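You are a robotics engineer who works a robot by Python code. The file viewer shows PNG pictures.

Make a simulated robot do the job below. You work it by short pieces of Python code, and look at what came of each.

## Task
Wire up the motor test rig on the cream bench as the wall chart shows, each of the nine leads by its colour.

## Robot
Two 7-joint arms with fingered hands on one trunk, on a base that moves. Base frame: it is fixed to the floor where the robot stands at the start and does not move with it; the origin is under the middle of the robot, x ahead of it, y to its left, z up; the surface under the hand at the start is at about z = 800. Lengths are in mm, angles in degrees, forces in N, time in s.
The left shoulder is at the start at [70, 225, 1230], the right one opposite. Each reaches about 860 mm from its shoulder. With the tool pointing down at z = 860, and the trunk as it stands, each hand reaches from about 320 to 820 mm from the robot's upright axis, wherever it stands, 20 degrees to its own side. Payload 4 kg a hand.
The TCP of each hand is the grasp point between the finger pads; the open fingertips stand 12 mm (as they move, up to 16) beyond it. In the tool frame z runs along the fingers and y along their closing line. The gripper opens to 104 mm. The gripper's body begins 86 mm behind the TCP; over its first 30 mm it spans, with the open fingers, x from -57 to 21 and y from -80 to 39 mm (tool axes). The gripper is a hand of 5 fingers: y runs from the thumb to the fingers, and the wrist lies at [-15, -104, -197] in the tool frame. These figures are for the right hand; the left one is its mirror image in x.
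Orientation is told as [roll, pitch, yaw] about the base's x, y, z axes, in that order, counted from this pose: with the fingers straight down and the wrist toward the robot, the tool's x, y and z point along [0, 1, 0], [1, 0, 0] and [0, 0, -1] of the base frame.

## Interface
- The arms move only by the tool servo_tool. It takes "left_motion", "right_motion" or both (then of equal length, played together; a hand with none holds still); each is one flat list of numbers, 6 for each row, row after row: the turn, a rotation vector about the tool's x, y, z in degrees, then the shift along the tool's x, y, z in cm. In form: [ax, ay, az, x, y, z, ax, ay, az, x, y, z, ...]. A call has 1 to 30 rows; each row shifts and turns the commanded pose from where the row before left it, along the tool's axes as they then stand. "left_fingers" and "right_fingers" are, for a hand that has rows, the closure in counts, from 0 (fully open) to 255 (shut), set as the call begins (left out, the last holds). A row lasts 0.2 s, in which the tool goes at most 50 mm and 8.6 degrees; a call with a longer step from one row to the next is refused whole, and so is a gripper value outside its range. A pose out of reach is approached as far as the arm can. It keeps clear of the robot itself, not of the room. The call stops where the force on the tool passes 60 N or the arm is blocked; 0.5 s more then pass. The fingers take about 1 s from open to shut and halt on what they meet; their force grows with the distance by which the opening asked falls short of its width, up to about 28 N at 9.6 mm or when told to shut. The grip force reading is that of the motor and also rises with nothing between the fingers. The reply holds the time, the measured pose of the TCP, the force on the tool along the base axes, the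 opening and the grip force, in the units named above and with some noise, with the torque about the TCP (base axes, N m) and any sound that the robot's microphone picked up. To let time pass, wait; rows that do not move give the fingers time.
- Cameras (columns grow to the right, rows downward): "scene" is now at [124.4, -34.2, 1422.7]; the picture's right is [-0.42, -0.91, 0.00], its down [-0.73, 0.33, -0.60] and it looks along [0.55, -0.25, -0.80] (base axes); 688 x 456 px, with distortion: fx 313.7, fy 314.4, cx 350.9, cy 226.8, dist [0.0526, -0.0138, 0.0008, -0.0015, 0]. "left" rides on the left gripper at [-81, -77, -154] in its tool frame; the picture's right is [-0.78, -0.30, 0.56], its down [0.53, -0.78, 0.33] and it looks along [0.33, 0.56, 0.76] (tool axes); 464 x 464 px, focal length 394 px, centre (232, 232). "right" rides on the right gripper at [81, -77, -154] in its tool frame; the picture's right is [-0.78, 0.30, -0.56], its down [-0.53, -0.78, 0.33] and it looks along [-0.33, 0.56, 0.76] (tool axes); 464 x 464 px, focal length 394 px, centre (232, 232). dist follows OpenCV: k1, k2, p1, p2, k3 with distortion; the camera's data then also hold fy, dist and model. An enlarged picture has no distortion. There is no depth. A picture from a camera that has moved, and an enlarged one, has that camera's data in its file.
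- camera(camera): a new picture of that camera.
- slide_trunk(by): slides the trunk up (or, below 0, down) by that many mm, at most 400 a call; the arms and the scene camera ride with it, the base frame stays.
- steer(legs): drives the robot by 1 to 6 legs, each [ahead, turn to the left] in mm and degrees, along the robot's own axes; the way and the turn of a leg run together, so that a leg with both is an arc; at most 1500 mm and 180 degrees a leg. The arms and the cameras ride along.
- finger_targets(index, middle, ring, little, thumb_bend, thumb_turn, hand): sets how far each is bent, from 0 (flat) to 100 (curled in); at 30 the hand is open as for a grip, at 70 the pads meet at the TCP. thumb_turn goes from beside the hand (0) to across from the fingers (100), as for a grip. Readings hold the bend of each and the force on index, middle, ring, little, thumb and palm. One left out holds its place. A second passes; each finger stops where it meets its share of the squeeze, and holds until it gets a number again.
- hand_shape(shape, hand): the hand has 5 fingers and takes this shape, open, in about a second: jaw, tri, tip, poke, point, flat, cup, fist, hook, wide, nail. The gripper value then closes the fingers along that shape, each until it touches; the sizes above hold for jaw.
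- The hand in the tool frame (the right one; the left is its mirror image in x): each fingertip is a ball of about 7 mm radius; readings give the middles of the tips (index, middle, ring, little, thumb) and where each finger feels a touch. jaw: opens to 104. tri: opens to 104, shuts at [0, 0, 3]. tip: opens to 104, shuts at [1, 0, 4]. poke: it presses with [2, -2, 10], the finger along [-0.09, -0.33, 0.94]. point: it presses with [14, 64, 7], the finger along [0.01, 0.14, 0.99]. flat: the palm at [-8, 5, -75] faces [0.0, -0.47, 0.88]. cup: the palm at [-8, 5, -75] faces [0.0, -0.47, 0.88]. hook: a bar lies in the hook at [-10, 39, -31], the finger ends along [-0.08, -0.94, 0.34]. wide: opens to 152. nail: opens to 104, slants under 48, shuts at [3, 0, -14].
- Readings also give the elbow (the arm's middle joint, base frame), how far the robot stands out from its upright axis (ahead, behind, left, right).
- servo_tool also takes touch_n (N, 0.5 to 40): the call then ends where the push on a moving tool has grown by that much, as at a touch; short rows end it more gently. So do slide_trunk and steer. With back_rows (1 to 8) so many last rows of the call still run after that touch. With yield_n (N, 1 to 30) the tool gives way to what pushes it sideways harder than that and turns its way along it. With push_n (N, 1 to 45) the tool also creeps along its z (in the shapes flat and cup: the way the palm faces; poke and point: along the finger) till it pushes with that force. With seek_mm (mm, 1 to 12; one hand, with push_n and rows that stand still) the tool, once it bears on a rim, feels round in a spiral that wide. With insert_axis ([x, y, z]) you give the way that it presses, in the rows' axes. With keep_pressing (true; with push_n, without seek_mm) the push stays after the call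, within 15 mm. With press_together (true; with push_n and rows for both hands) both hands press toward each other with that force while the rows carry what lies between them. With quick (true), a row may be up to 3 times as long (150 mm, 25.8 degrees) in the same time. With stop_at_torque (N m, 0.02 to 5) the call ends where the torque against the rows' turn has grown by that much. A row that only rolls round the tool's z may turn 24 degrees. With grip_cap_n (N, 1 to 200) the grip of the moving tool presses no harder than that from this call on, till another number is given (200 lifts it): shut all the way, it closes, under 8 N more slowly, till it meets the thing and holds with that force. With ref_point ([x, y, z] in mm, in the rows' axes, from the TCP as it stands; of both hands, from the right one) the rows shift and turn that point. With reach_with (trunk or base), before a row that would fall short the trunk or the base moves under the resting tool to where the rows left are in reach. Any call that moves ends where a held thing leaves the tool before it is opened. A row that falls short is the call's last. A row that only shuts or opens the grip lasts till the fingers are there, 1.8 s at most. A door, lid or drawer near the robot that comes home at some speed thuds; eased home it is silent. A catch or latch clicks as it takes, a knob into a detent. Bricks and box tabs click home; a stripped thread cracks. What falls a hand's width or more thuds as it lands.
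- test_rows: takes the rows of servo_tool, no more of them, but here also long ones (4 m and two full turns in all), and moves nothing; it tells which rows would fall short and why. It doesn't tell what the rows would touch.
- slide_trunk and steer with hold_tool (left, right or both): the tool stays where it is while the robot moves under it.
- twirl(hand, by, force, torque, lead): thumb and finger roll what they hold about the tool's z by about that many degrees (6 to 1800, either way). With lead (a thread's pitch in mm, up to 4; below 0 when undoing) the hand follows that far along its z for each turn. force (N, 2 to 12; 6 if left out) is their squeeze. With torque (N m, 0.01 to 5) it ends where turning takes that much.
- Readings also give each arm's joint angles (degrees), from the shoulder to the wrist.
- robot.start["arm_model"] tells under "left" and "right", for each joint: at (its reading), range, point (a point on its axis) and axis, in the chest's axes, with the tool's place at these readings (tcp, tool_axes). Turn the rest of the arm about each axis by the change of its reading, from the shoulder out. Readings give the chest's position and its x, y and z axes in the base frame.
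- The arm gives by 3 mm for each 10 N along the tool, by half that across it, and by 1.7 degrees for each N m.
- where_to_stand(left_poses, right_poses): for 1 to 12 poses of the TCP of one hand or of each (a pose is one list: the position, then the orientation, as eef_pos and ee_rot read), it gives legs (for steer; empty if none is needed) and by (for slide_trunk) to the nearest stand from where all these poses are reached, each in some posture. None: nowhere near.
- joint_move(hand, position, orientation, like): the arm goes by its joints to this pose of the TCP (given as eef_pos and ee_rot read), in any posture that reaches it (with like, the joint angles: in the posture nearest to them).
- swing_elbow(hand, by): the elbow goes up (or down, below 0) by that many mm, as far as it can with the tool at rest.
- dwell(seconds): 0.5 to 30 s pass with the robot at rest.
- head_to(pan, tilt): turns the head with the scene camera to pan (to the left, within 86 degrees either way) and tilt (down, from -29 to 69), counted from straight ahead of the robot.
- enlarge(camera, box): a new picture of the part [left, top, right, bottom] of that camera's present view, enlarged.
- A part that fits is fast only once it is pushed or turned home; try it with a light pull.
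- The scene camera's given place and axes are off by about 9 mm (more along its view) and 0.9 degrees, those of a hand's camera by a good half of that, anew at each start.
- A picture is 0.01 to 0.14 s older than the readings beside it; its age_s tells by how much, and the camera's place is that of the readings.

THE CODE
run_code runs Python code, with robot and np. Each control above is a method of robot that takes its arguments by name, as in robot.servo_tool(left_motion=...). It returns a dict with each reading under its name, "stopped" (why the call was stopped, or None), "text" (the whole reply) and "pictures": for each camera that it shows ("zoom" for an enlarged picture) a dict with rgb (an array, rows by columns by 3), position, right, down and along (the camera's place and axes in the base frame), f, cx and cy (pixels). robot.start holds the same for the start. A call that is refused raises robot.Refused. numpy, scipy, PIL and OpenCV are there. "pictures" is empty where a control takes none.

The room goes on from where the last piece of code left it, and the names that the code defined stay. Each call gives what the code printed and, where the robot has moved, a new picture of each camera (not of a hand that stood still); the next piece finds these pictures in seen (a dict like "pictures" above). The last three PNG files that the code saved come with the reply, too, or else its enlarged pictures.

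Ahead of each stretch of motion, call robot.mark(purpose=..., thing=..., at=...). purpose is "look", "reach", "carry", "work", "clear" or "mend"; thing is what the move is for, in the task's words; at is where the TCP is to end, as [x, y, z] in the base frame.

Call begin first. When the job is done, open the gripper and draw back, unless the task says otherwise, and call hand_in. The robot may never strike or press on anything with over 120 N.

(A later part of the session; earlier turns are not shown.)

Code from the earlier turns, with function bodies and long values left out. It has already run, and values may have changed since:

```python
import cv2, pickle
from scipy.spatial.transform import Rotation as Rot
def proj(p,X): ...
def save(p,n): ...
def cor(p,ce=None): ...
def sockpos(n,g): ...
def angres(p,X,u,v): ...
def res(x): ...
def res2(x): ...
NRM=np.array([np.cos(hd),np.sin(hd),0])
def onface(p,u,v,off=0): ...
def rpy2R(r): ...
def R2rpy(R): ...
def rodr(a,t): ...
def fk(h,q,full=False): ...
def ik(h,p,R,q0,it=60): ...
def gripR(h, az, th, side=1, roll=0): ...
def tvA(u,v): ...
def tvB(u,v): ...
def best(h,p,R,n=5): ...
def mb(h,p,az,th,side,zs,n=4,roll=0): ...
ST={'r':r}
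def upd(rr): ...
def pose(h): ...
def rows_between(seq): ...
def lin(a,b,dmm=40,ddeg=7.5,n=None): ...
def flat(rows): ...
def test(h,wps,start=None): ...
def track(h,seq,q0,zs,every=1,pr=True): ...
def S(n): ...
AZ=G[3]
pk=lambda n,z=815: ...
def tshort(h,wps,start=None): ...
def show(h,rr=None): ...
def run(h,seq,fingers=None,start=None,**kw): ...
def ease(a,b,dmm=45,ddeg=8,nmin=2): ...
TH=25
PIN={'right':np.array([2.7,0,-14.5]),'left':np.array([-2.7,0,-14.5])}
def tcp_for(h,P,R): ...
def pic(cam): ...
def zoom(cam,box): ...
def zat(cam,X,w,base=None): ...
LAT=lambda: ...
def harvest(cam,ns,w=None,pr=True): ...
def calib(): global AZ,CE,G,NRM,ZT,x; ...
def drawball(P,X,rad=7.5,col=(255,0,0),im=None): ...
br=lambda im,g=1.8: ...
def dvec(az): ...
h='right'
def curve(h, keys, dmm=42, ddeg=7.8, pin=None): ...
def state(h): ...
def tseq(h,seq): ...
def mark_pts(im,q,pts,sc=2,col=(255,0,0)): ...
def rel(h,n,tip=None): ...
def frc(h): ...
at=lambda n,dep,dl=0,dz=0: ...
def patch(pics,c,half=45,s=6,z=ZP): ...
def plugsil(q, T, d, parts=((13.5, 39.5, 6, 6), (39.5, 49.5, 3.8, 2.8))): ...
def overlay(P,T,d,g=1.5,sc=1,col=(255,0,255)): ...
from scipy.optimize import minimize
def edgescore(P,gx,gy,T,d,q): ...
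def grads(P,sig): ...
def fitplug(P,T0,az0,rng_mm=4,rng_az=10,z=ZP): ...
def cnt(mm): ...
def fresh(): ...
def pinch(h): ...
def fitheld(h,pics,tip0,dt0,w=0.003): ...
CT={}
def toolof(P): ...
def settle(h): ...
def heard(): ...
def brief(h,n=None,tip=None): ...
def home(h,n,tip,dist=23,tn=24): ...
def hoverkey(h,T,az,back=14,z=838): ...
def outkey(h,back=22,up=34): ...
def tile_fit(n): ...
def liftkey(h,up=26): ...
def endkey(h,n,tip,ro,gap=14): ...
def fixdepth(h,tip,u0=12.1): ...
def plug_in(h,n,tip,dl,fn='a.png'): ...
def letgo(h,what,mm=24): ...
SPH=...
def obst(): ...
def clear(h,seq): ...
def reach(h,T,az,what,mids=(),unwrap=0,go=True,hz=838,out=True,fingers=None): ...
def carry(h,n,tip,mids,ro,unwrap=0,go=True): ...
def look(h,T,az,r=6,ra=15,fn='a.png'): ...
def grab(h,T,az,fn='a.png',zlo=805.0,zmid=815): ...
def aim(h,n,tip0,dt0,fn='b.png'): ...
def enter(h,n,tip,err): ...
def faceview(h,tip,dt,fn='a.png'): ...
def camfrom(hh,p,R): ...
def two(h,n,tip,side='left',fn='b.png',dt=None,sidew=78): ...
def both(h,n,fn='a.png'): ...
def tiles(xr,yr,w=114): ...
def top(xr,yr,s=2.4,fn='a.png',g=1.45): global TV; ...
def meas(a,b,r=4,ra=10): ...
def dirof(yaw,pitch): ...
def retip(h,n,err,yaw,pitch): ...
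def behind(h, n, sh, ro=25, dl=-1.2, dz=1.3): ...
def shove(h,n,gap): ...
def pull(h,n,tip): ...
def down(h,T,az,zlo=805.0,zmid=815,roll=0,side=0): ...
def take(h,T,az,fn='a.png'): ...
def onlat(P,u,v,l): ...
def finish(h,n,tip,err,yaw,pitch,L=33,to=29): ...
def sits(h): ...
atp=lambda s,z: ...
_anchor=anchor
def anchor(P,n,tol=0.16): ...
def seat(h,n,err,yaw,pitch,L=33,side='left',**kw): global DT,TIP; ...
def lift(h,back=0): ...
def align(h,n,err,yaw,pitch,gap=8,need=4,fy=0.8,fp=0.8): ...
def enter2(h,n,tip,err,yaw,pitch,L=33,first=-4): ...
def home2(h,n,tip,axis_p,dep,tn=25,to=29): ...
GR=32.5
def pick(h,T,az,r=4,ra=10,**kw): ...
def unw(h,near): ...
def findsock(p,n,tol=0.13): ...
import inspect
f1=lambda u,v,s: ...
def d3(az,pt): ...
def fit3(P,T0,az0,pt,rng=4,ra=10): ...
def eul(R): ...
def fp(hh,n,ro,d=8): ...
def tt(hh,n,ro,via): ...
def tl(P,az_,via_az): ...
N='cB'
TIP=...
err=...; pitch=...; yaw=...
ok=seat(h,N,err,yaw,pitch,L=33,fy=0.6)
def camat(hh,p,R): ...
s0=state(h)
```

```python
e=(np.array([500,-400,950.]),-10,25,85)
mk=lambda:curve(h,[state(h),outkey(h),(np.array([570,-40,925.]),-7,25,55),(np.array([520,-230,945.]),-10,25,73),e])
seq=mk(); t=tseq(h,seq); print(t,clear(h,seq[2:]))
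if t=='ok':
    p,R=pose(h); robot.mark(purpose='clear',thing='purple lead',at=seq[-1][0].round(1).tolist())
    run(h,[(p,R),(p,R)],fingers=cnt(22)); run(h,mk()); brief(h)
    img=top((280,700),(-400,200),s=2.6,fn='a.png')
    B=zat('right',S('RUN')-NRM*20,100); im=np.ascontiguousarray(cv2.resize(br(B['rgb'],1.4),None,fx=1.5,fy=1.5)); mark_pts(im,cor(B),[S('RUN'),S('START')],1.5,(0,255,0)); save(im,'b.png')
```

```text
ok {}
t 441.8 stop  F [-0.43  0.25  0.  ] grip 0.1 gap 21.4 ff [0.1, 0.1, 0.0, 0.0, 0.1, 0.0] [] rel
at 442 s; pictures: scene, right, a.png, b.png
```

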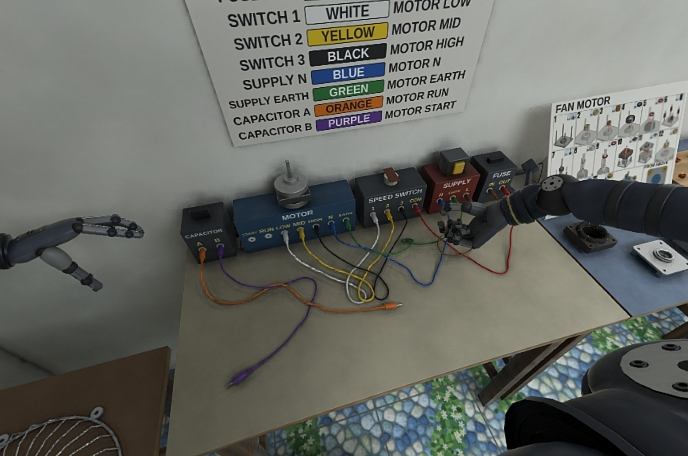

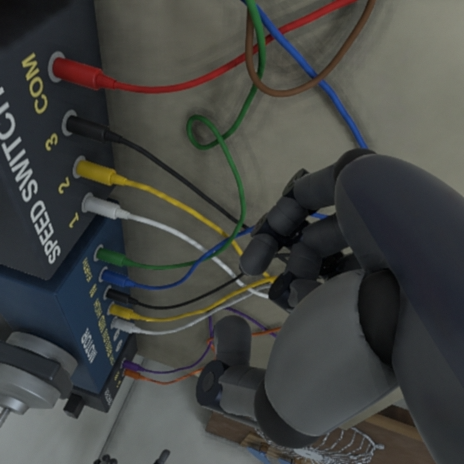

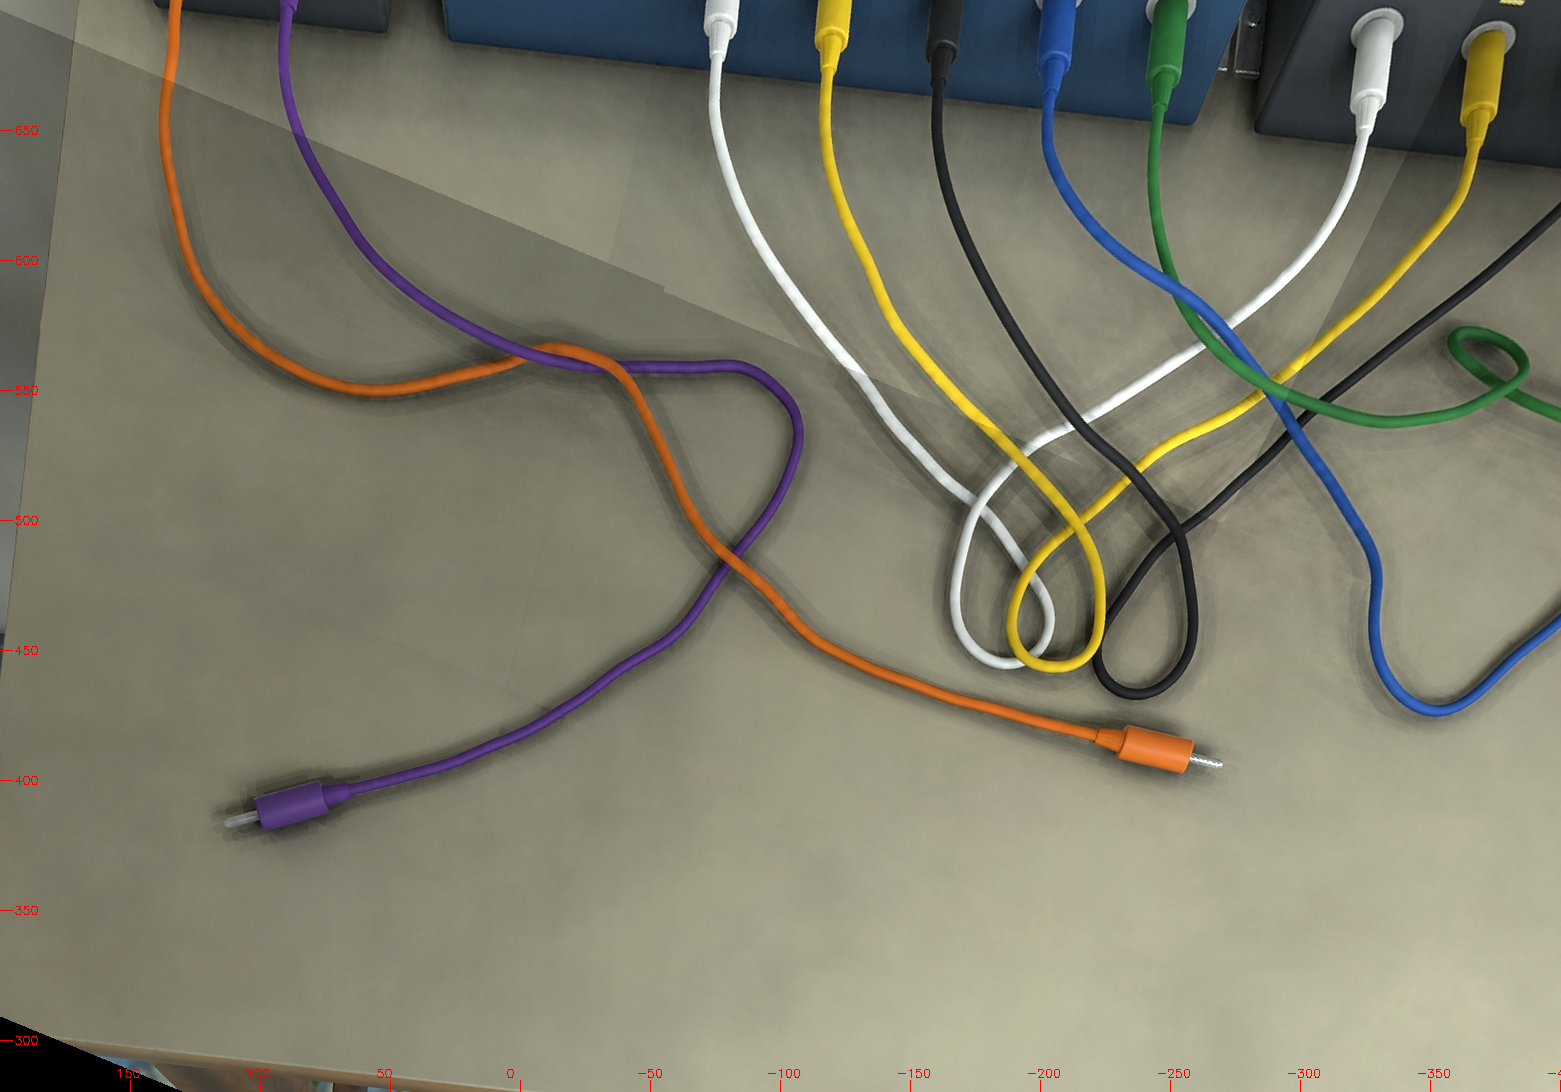

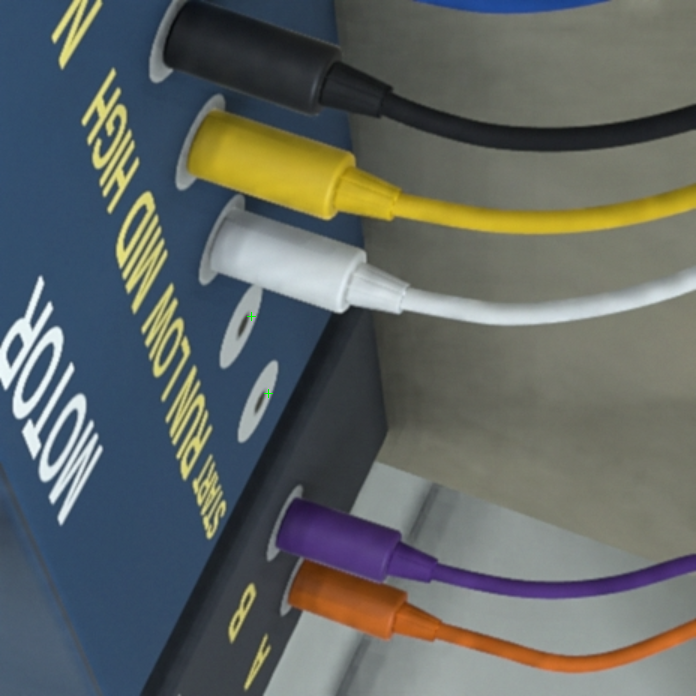

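```python
h='left'
def fstate(h):
    p,R=pose(h); best=None
    for a0 in (-150,-60,30,120):
        o=minimize(lambda v:Rot.from_matrix(gripR(h,v[0],v[1],1,v[2]).T@R).magnitude()**2,[a0,10,0],method='Nelder-Mead',options=dict(xatol=1e-3,fatol=1e-10,maxfev=2000))
        if o.fun<1e-6 and abs(o.x[1])<90 and abs(o.x[2])<90: best=o.x
    return (p+R@PIN[h],*best)
s0=fstate(h); print(s0)
T,az,img=meas((1222,764),(1097,736)); save(img,'b.png')
X,e=None,None
hk=hoverkey(h,T,az); hk=(hk[0],az,25,6)
seq=curve(h,[s0,(np.array([540,110,935.]),-128,15,-18),(np.array([440,-120,890.]),-108,25,2),hk]); fin=tcp_for(h,T-GR*dvec(az),gripR(h,az,25,1,6))
back=curve(h,[(T-GR*dvec(az)+[0,0,16],az,25,6),(np.array([450,-200,872.]),-80,25,0),(np.array([540,-80,882.]),-25,25,-14),(S('RUN')-NRM*46.5,AZ,25,-24)])
sub=lambda s,n:[s[i] for i in np.linspace(0,len(s)-1,n).astype(int)]
print(len(seq),len(back),tshort(h,sub(seq,12)+[fin]+sub(back,12)+[(back[-1][0]+NRM*42,back[-1][1])]),clear(h,seq),clear(h,back),clear(h,[(back[-1][0]+NRM*33,back[-1][1])]))
pr,Rr=pose('right'); RS=[(pr+Rr@np.array(c),r_) for c,r_ in SPH.values()]+[(pr,25)]
print('to right hand',min(np.linalg.norm(p_+R_@(np.array(c)*[-1,1,1])-x)-r_-r2 for p_,R_ in seq+back+[fin] for c,r_ in SPH.values() for x,r2 in RS))
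```

```text
(array([637.14, 248.08, 961.53]), np.float64(210.29980012039903), np.float64(25.39965214956183), np.float64(27.80004289970733))
[ 404.96 -268.9   805.8 ] -103.2
56 16 row 2: joint 4 at its end; short by 4.0 mm and 37.0 {'wrist': -32} {} {'camera': 24, 'knuckle': 13, 'thumb': 13}
to right hand 146.26699593588955
at 442 s; pictures: scene, b.png
```

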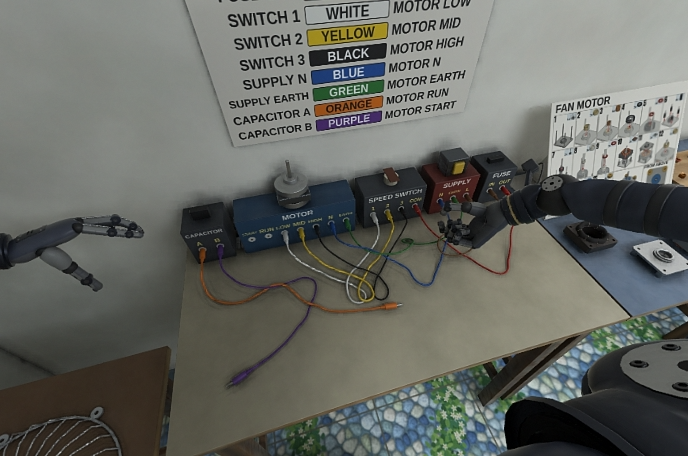

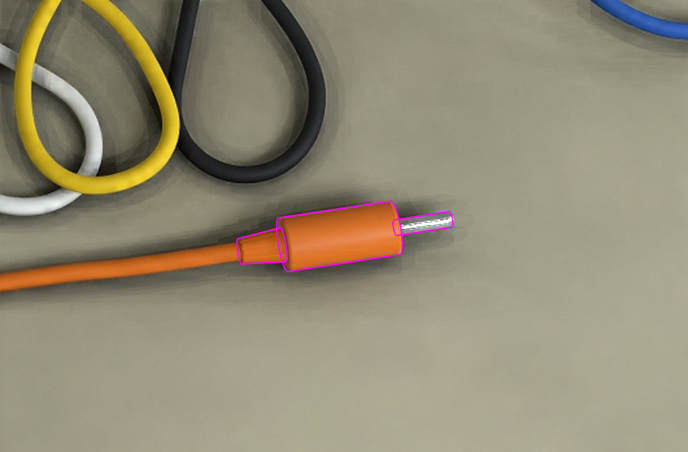

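```python
s0=(s0[0],s0[1]-360,s0[2],s0[3])
midsL=[(np.array([540,100,935.]),-128,25,20),(np.array([440,-120,890.]),-108,25,9)]
seq=curve(h,[s0]+midsL+[hk])
print(len(seq),len(back),tshort(h,sub(seq,12)+[fin]+sub(back,12)+[(back[-1][0]+NRM*42,back[-1][1])]),clear(h,seq),clear(h,back),clear(h,[(back[-1][0]+NRM*33,back[-1][1])]))
print('to right hand',min(np.linalg.norm(p_+R_@(np.array(c)*[-1,1,1])-x)-r_-r2 for p_,R_ in seq+back+[fin] for c,r_ in SPH.values() for x,r2 in RS))
print(Rot.from_matrix(pose(h)[1].T@seq[0][1]).magnitude()*57.3,np.linalg.norm(pose(h)[0]-seq[0][0]))
```

```text
15 16 ok {} {} {'camera': 24, 'knuckle': 13, 'thumb': 13}
to right hand 146.26699593588955
2.925090153067944 20.015916057411083
at 442 s; pictures: scene
```

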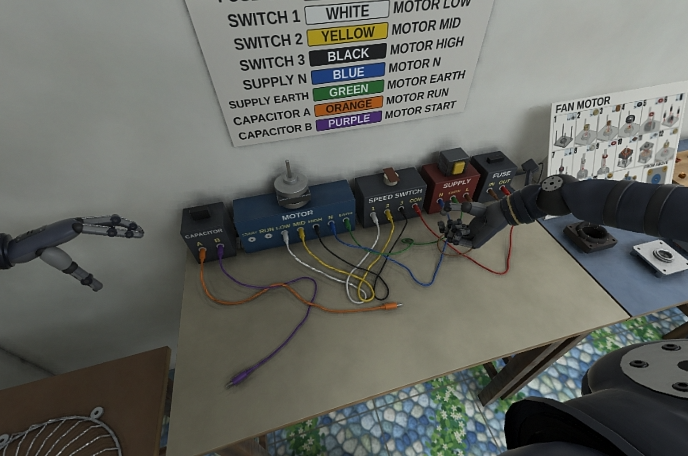

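```python
JOB='orange lead into MOTOR RUN'; N='RUN'
robot.mark(purpose='reach',thing='orange lead',at=fin[0].round(1).tolist())
upd(robot.hand_shape(shape='nail',hand='left'))
run(h,seq,fingers=cnt(21)); brief(h); print(ST['r']['left_fingertips'])
T2,az2=look(h,T,az,4,10,'c.png')
B=zat('right',T-25*dvec(az)+[0,0,15],120); save(overlay(B,T2,dvec(az2),1.4,1.4),'b.png')
```

```text
t 446.3 stop  F [-0.03  0.3  -0.5 ] grip 0.1 gap 21.4 ff [0.0, 0.0, 0.0, 0.0, 0.0, 0.0] [] rel 
[[-2.9, 18.5, -14.6], [9.7, -4.6, -46.8], [24.4, -7.0, -54.6], [35.4, -8.3, -62.1], [-3.2, -17.5, -15.5]]
plug [ 408.65 -268.2   805.8 ] -103.3 moved [3.7 0.7] -0.1
at 446 s; pictures: scene, left, c.png, b.png
```

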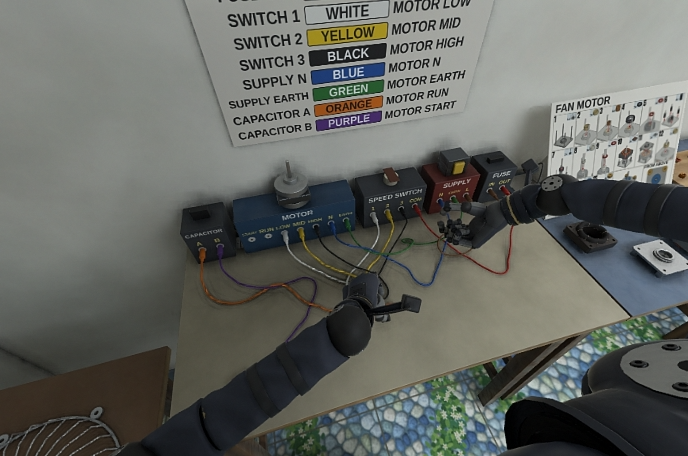

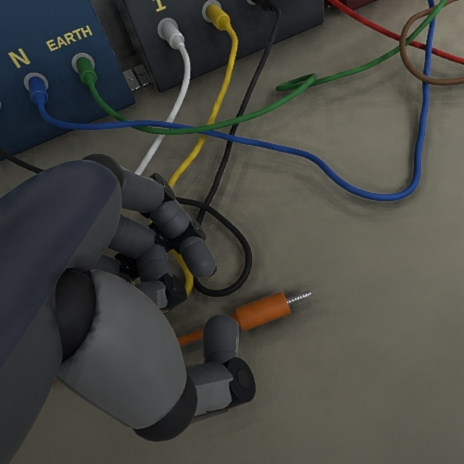

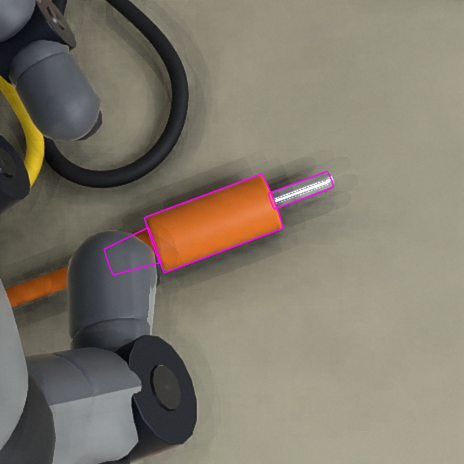

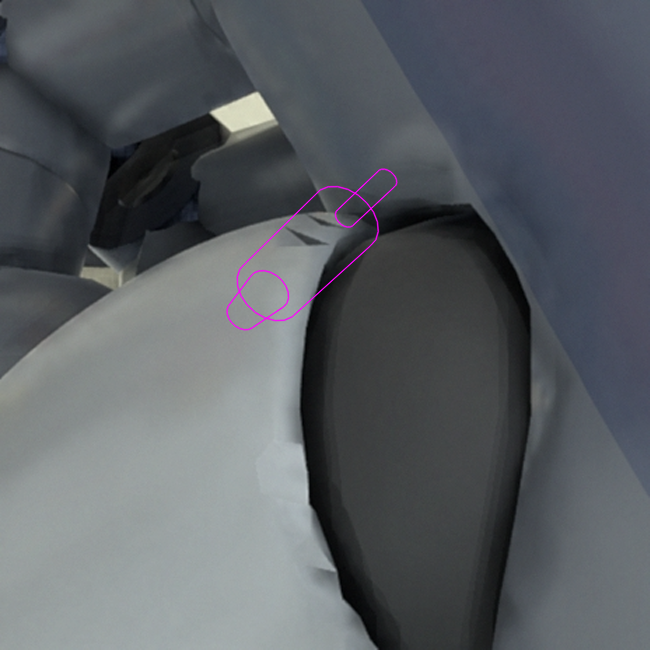

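```python
ims=[]
for hh in ('left','right'):
    p,R=pose(hh); A=zat(hh,p+R@PIN[hh],110); pt,Rt=toolof(A); q=cor(A); im=np.ascontiguousarray(cv2.resize(br(A['rgb'],1.7),None,fx=1.5,fy=1.5,interpolation=cv2.INTER_CUBIC))
    for i in (0,4):
        X=pt+Rt@np.array(ST['r'][hh+'_fingertips'][i]); u,v=(proj(q,X)[0]+.5)*1.5-.5; r_=7*q['f']*1.5/((X-q['position'])@q['along'])
        cv2.circle(im,(int(u),int(v)),int(r_),(255,0,255),1,cv2.LINE_AA); print(hh,i,round(u),round(v),round(r_))
    ims.append(im); print(hh,(Rt.T@(pt-p)).round(2))
save(np.hstack(ims),'a.png')
```

```text
left 0 246 125 93
left 4 377 563 105
left [2.92 1.3  1.13]
right 0 450 142 96
right 4 308 593 109
right [-1.09  0.96  0.28]
at 446 s; pictures: a.png
```

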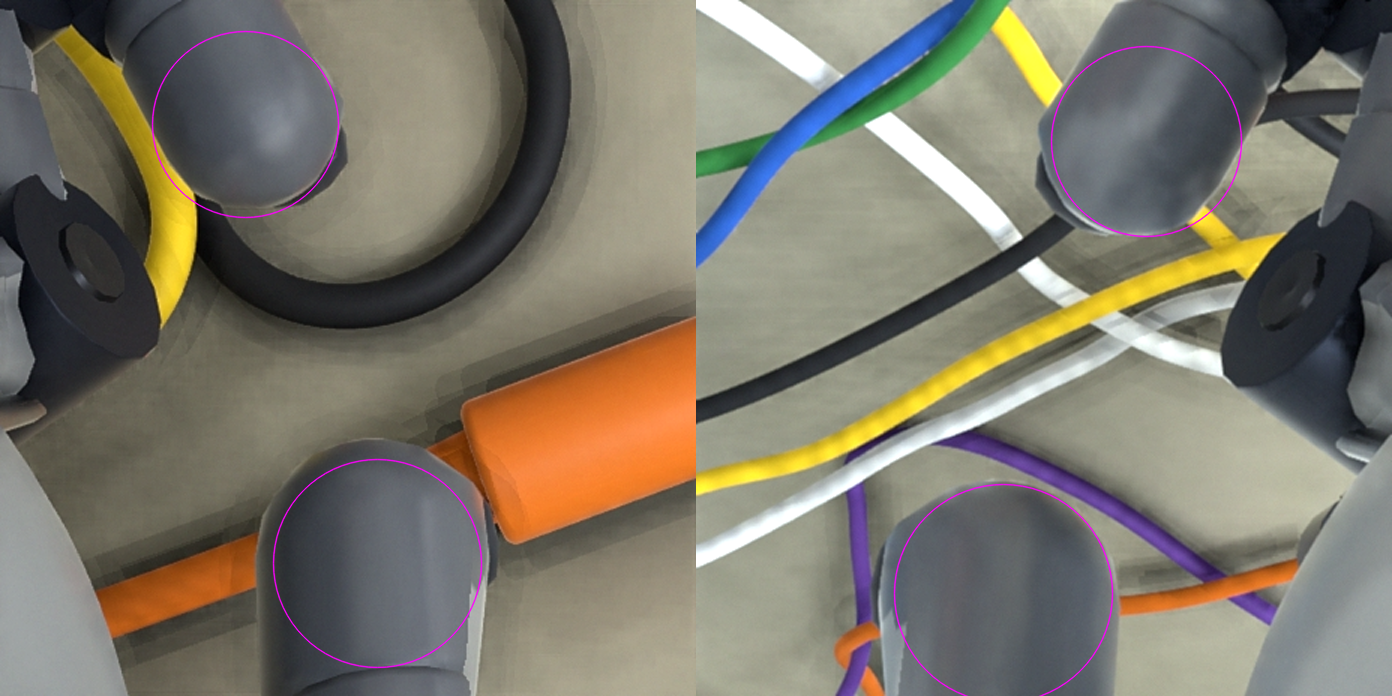

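```python
o=robot.camera(camera='left'); print([k for k in o][:12])
ps=[];Ts=[]
for i in range(5):
    A=zat(h,T2-25*dvec(az2),190); pt,Rt=toolof(A); Ti,ai=fitplug(A,T2,az2,2,5); ps.append(pt); Ts.append(np.r_[Ti,ai])
print(np.round(ps,1),np.round(Ts,1),pose(h)[0],seq[-1][0])
```

```text
['stopped', 'text', 'taken', 'pictures']
[[ 419.8 -226.5  820.1]
 [ 419.8 -226.5  820.1]
 [ 419.8 -226.5  820.1]
 [ 419.8 -226.5  820.1]
 [ 419.8 -226.5  820.1]] [[ 408.6 -268.2  805.8 -103.3]
 [ 408.6 -268.2  805.8 -103.3]
 [ 408.6 -268.2  805.8 -103.3]
 [ 408.6 -268.2  805.8 -103.3]
 [ 408.6 -268.2  805.8 -103.3]] [ 417.8 -228.3  822.2] [ 417.25 -227.12  824.14]
at 446 s; pictures: 1468_zoom.png, 1470_zoom.png, 1472_zoom.png
```

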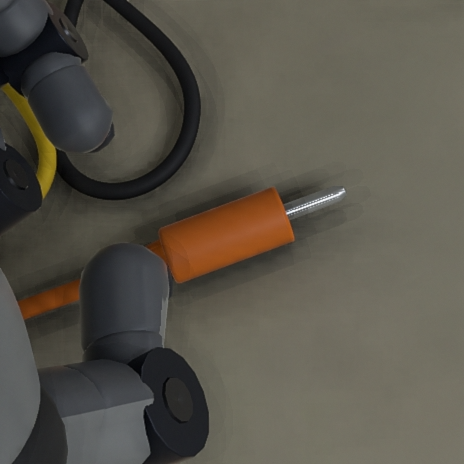

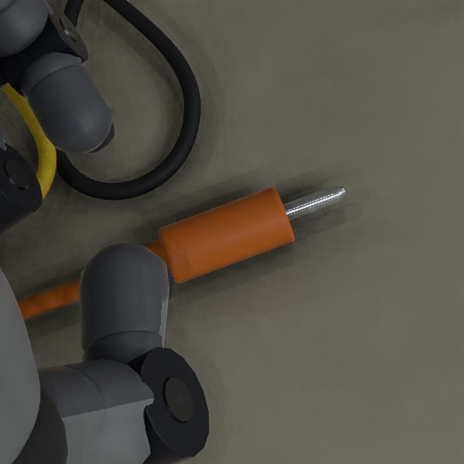

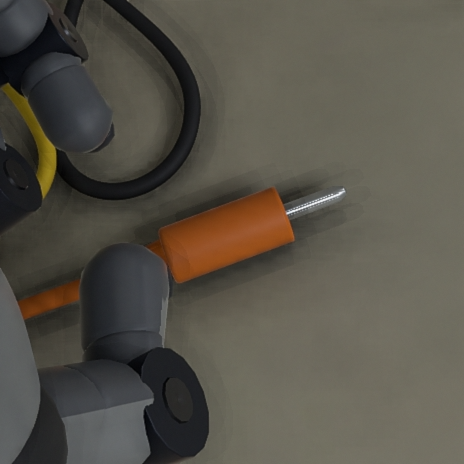

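```python
Tq=np.array([406.8,-269.5,805.8]); TIP=None
z=down(h,Tq,az2,roll=6,side=-1.5)
p,R=pose(h); save(cv2.resize(br(zat(h,p+R@PIN[h],190)['rgb'],1.6),None,fx=1.4,fy=1.4),'c.png')
if z<810.6:
    TIP,dt=take(h,T2,az2)
    if sits(h):
        robot.mark(purpose='carry',thing=JOB,at=(S(N)-NRM*10-[0,0,12]).round(1).tolist()); lift(h); print(sits(h))
```

```text
t 448.9 stop stopped in row 4 (left hand): the force on the tool changed  F [-0.29 -0.13  1.6 ] grip 0.0 gap 21.0 ff [0.0, 0.0, 0.1, 0.0, 1.5, 0.0] [] rel 
pinch at [ 412.17 -235.92  810.36] want [ 412.79 -237.52  805.8 ] tips z [812.8 810. ]
at 449 s; pictures: scene, left, c.png
```

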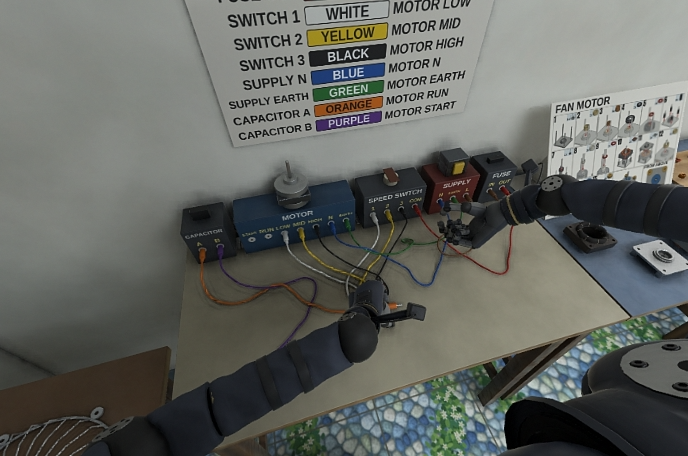

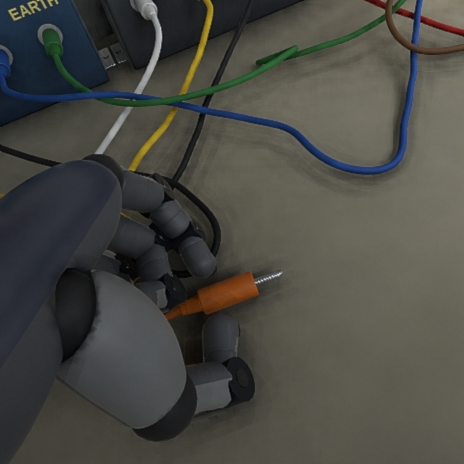

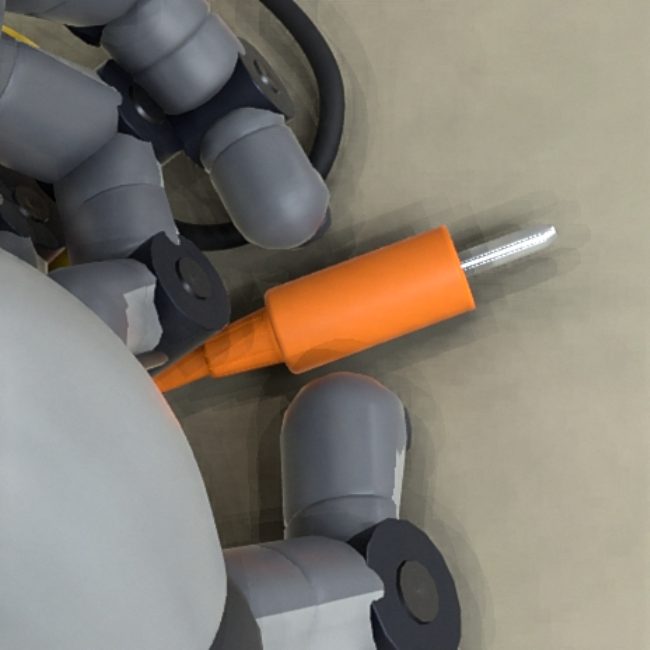

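```python
p,R=pose(h); th=p+R@np.array(ST['r'][h+'_fingertips'][4]); Q=rodr(dvec(az2),np.radians(-2.5))
run(h,[(th+Q@(p-th)+1.0*dvec(az2),Q@R)]); brief(h)
TIP,dt=take(h,T2,az2)
if sits(h):
    robot.mark(purpose='carry',thing=JOB,at=(S(N)-NRM*10-[0,0,12]).round(1).tolist()); lift(h); print(sits(h))
    p,R=pose(h); save(cv2.resize(br(zat(h,p+R@PIN[h],190)['rgb'],1.6),None,fx=1.4,fy=1.4),'c.png')
```

```text
t 449.5 stop  F [-0.38  0.66  2.5 ] grip 0.1 gap 21.3 ff [0.0, 0.0, 0.0, 0.1, 1.7, 0.1] [] rel 
t 451.3 stop  F [-0.22 -0.73  3.1 ] grip 5.0 gap 6.5 ff [5.0, 0.0, 0.0, 0.0, 4.9, 0.0] [] rel 
tip in hand [-32.23  -1.73   1.68] [-0.91 -0.04  0.42]
tips [ -4.    9.5 -13.5] [ -3.4 -13.4 -15.7] touch [[-3.0, 4.1, -11.9], None, None, None, [-1.9, -6.8, -13.1]]
t 452.3 stop  F [ 0.12 -0.19  0.5 ] grip 6.9 gap 5.6 ff [5.0, 0.1, 0.1, 0.0, 4.8, 0.1] [] rel 
tips [ -4.6   9.4 -13.2] [ -1.8 -13.1 -14.8] touch [[-3.0, 3.8, -11.7], None, None, None, [-3.8, -7.3, -13.5]]
True
at 452 s; pictures: scene, left, a.png, c.png
```

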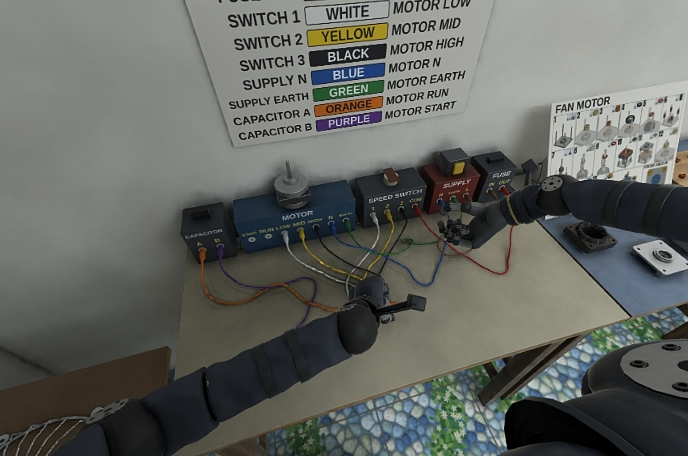

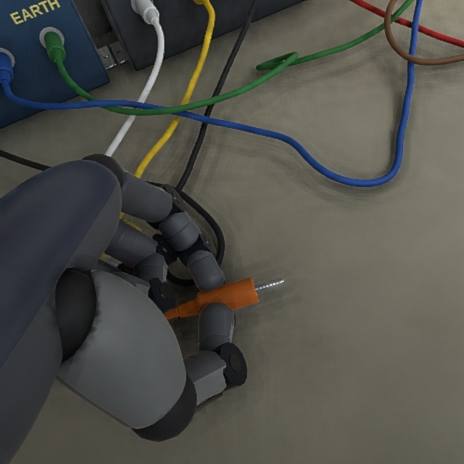

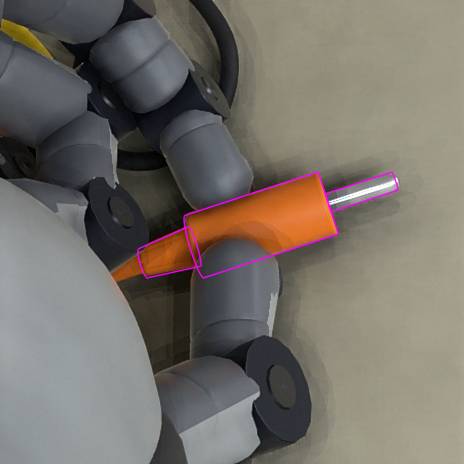

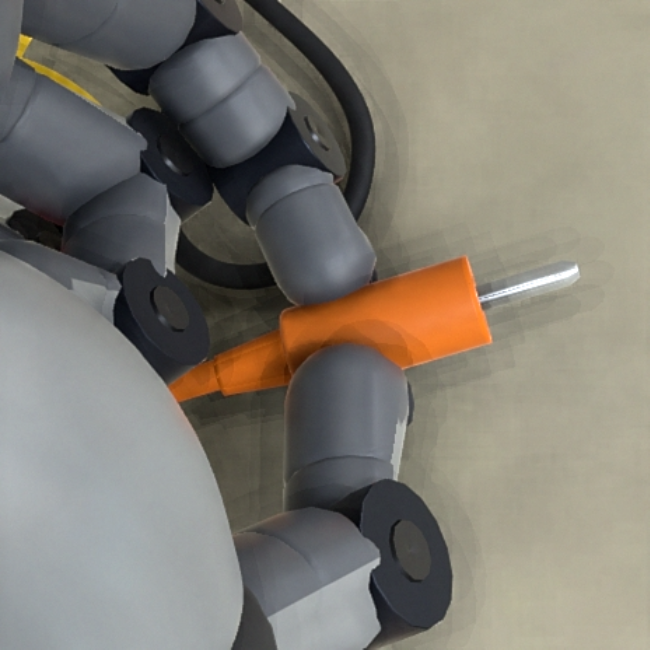

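```python
ok=carry(h,N,TIP,[(np.array([450,-195,872.]),-75,25,0),(np.array([545,-70,882.]),-24,25,-15)],-24)
if ok:
    sits(h); err,yaw,pitch=two(h,N,TIP,side='right')
```

```text
test ok 16 {} home {'knuckle': 14, 'thumb': 14}
t 456.0 stop  F [-0.57  0.54 -0.8 ] grip 6.9 gap 5.1 ff [6.2, 0.1, 0.1, 0.1, 6.1, 0.1] [] rel [-14.73  -2.09  -1.87]
tips [ -5.    9.4 -13.6] [ -3.  -12.1 -14.8] touch [[-3.6, 4.4, -10.7], None, None, None, [-3.3, -5.9, -12.4]]
tip err [-13.76  -5.11  -1.99] yaw -3.3 pitch 4.1 shift [ 1.1  -1.27 -2.43]
at 456 s; pictures: scene, left, b.png
```

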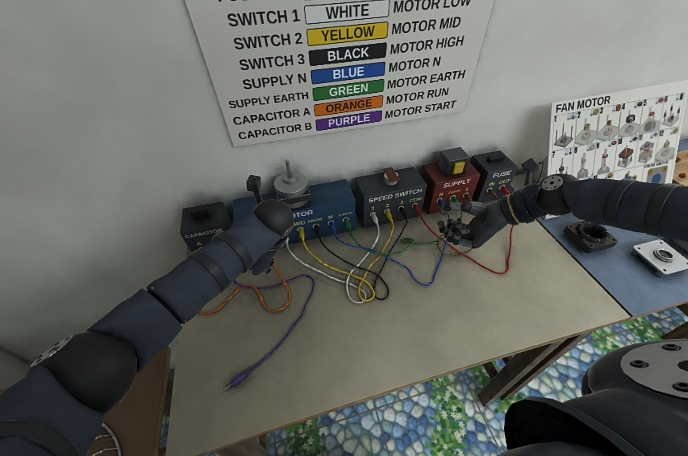

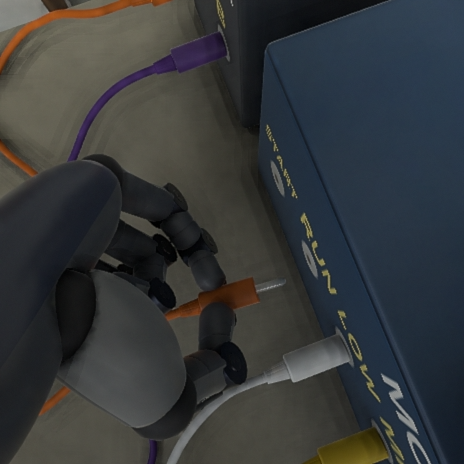

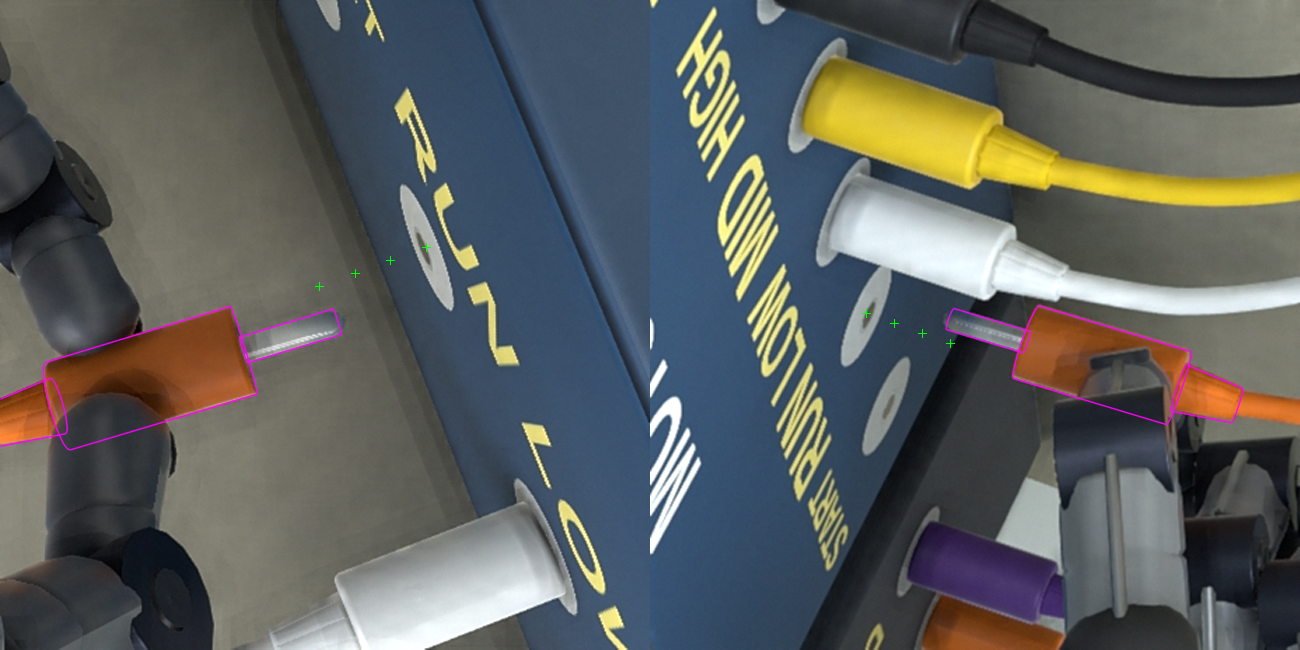

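```python
ok=seat(h,N,err,yaw,pitch,L=33,side='right',fp=0.5,fy=0.7)
print(ok)
```

```text
k 1 left [-0.99  2.06] {'knuckle': 19, 'thumb': 14} ok
t 456.8 stop  F [ 0.29  0.94 -0.2 ] grip 6.8 gap 5.1 ff [6.2, 0.0, 0.0, 0.0, 6.2, 0.1] [] rel [-7.2   0.61 -0.54]
tip err [-8.88  0.35 -0.74] yaw -1.1 pitch 2.6 shift [-1.67 -0.25 -0.39]
t 459.3 stop stopped in row 9 (left hand): the force on the tool changed  F [ 1.32 -0.96  0.6 ] grip 6.6 gap 4.4 ff [6.0, 0.1, 0.0, 0.0, 7.0, 0.1] [] rel [ 6.04 -0.92  2.11]
  depth 4.4
tips [ -3.5   8.1 -12.7] [ -4.1 -12.5 -15.8] touch [[-2.7, 4.1, -10.7], None, None, None, [-4.0, -7.8, -10.7]]
t 461.7 stop  F [-20.75  -0.77   2.9 ] grip 27.8 gap 4.8 ff [28.0, 0.0, 0.1, 0.0, 29.6, 0.0] ['heard: snap'] rel [21.18 -1.61  0.46]
t 463.0 stop  F [ 7.94 -3.42  0.5 ] grip 28.0 gap 4.0 ff [24.3, 0.0, 0.0, 0.0, 28.3, 0.0] [] rel [18.45 -1.17  1.31]
SNAPPED
True
at 463 s; pictures: scene, left, b.png, a.png
```

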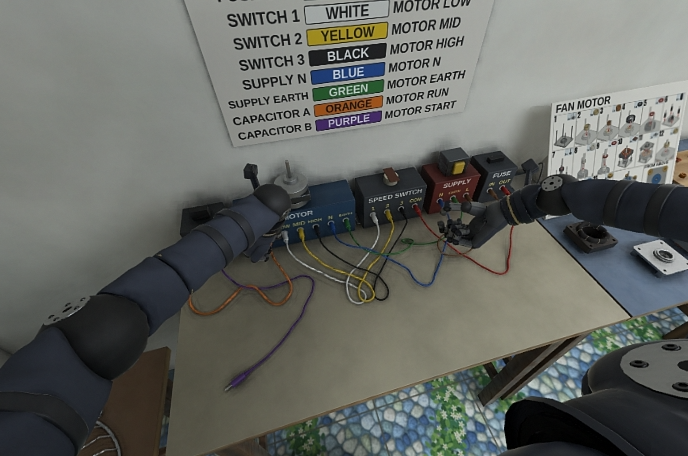

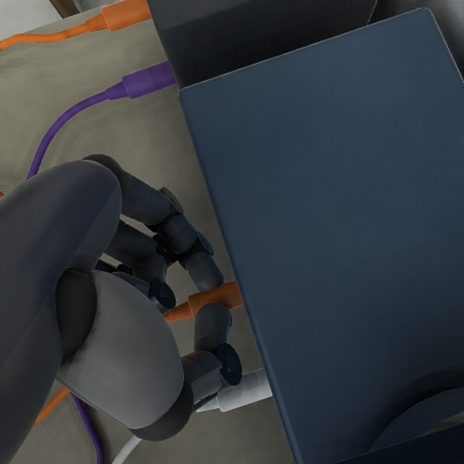

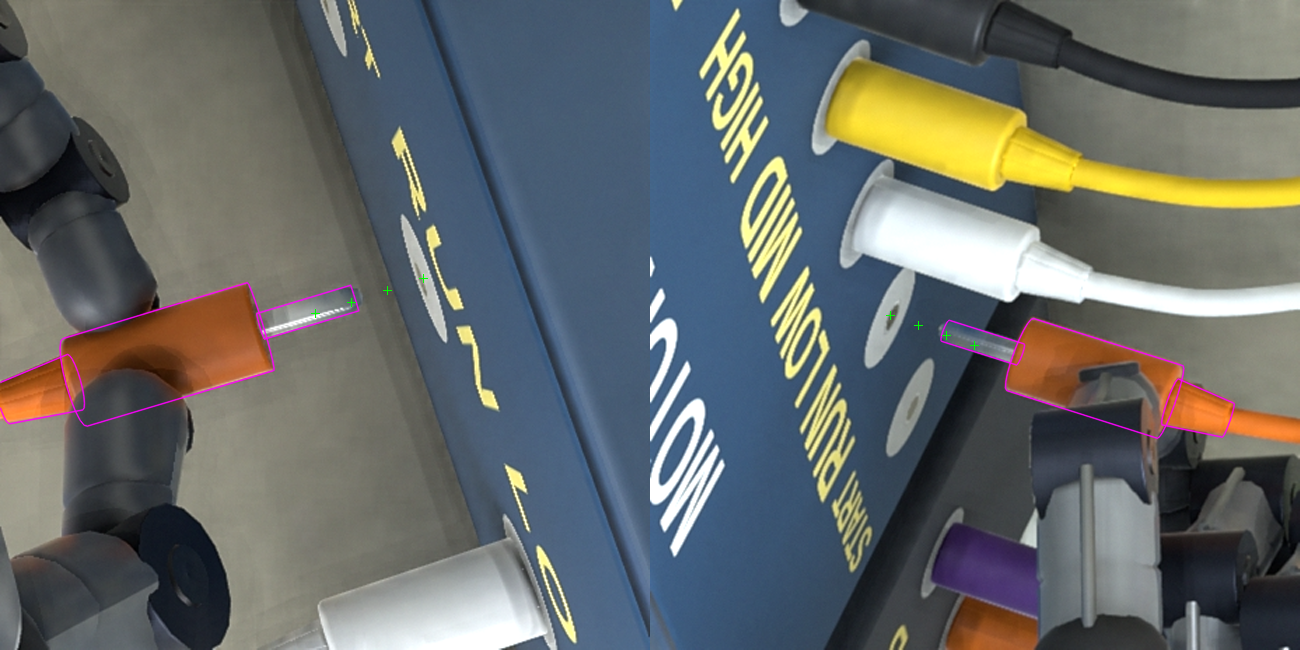

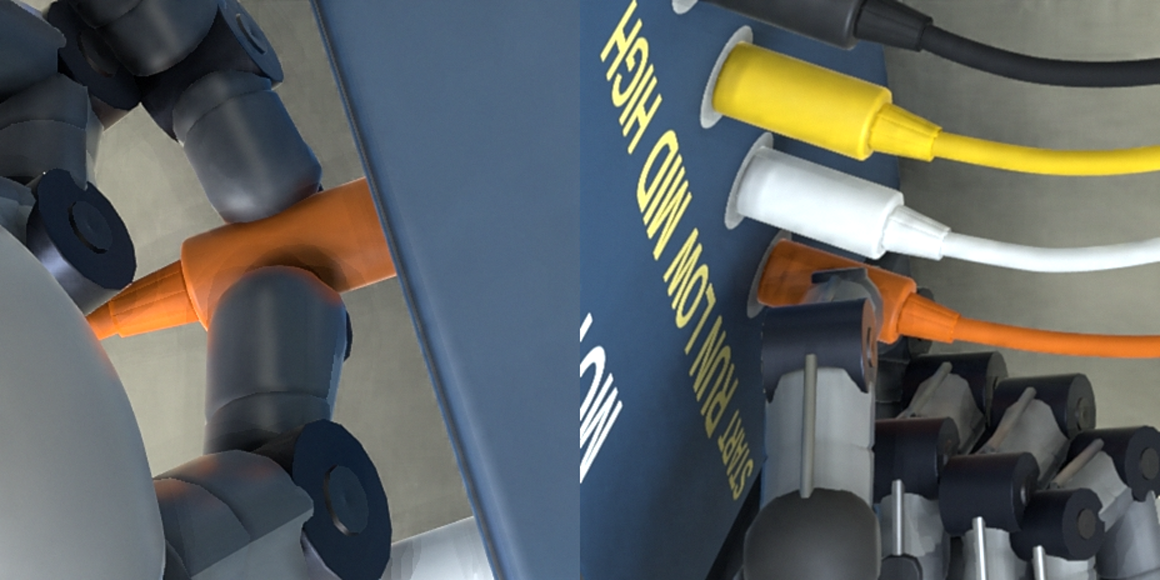

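```python
img=top((280,700),(-300,200),s=2.6,fn='a.png')
```

```text
at 463 s; pictures: a.png
```

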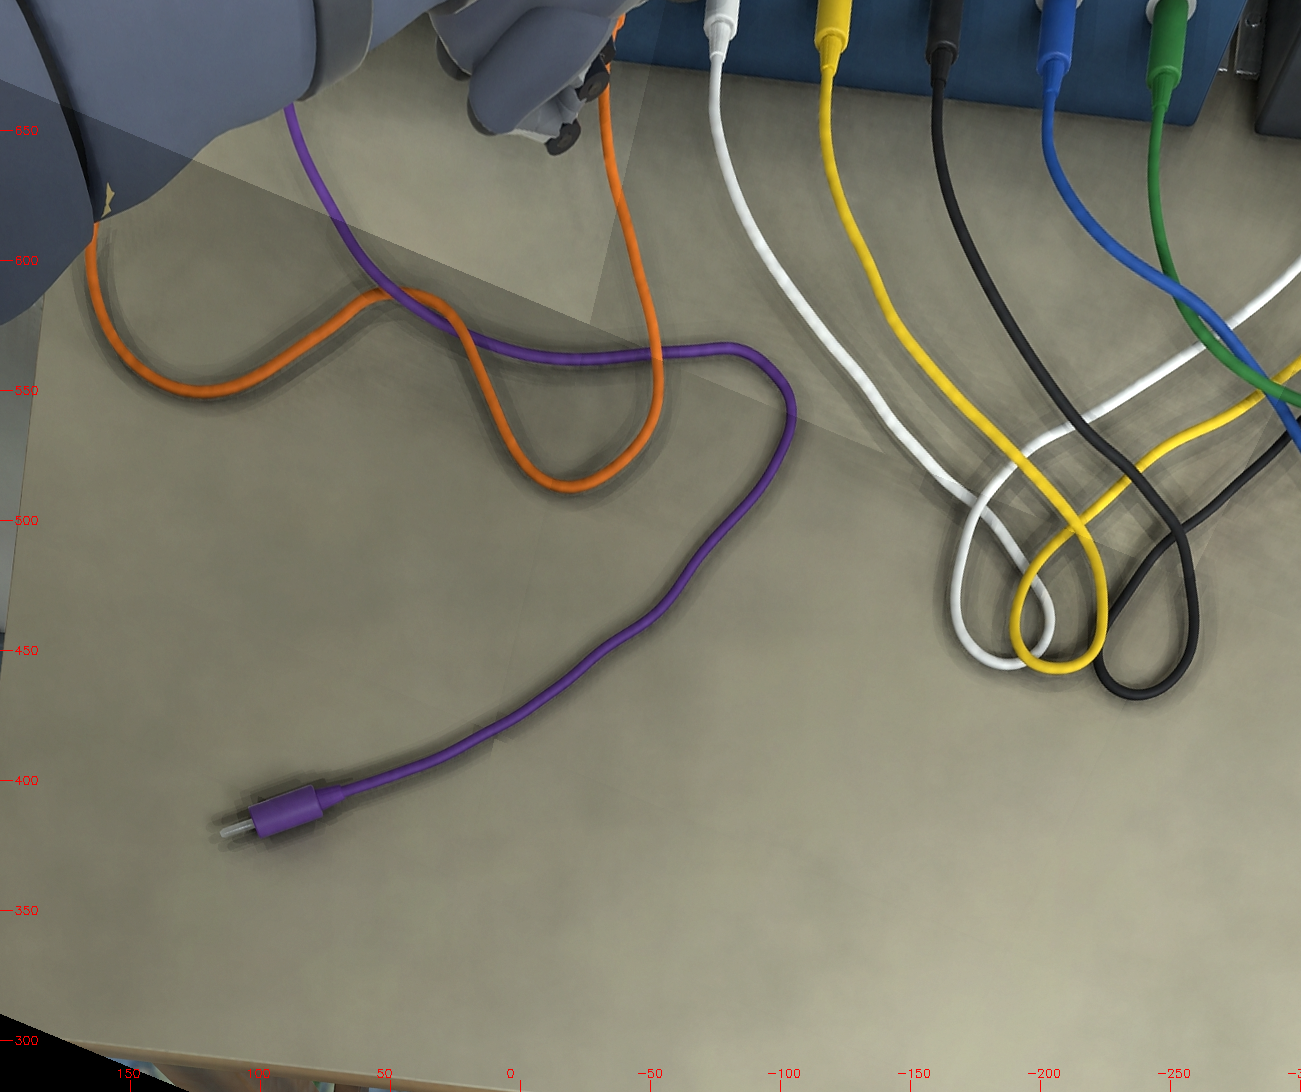

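```python
T,az,img=meas((220,835),(344,793)); save(img,'b.png')
mids=[(np.array([560,10,895.]),25,25,-14),(np.array([440,55,872.]),85,25,-2)]
seq=curve(h,[state(h),outkey(h)]+mids+[hoverkey(h,T,az)]); fin=tcp_for(h,T-GR*dvec(az),gripR(h,az,TH))
m2=[(np.array([450,65,870.]),70,25,-4),(np.array([560,20,880.]),15,25,-17)]
back=curve(h,[(T-GR*dvec(az)+[0,0,16],az,25,0)]+m2+[endkey(h,'START',TIP,-24)])
t=tshort(h,sub(seq,12)+[fin]+sub(back,12)+[(back[-1][0]+NRM*42,back[-1][1])]); print(t,state(h),outkey(h))
if t=='ok':
    letgo(h,'orange lead',20)
    JOB='purple lead into MOTOR START'; N='START'
    if reach(h,T,az,'purple lead',mids,fingers=cnt(23)):
        T2,az2=look(h,T,az,5,10,'c.png'); A=zat(h,T2-25*dvec(az2),190); pt,Rt=toolof(A); print(pt-pose(h)[0],ST['r']['left_elbow'])
```

```text
[378.28 114.77 805.8 ] 109.5
row 5: joint 6, 7 at its end; short by 35.0 mm and 14.0 (array([665.34, -32.61, 852.17]), np.float64(-4.421218305736261), 25, np.float64(-23.614267021831154)) (array([645.04, -16.57, 883.32]), np.float64(-4.421218305736261), 25, np.float64(-23.614267021831154))
at 463 s; pictures: scene, b.png
```

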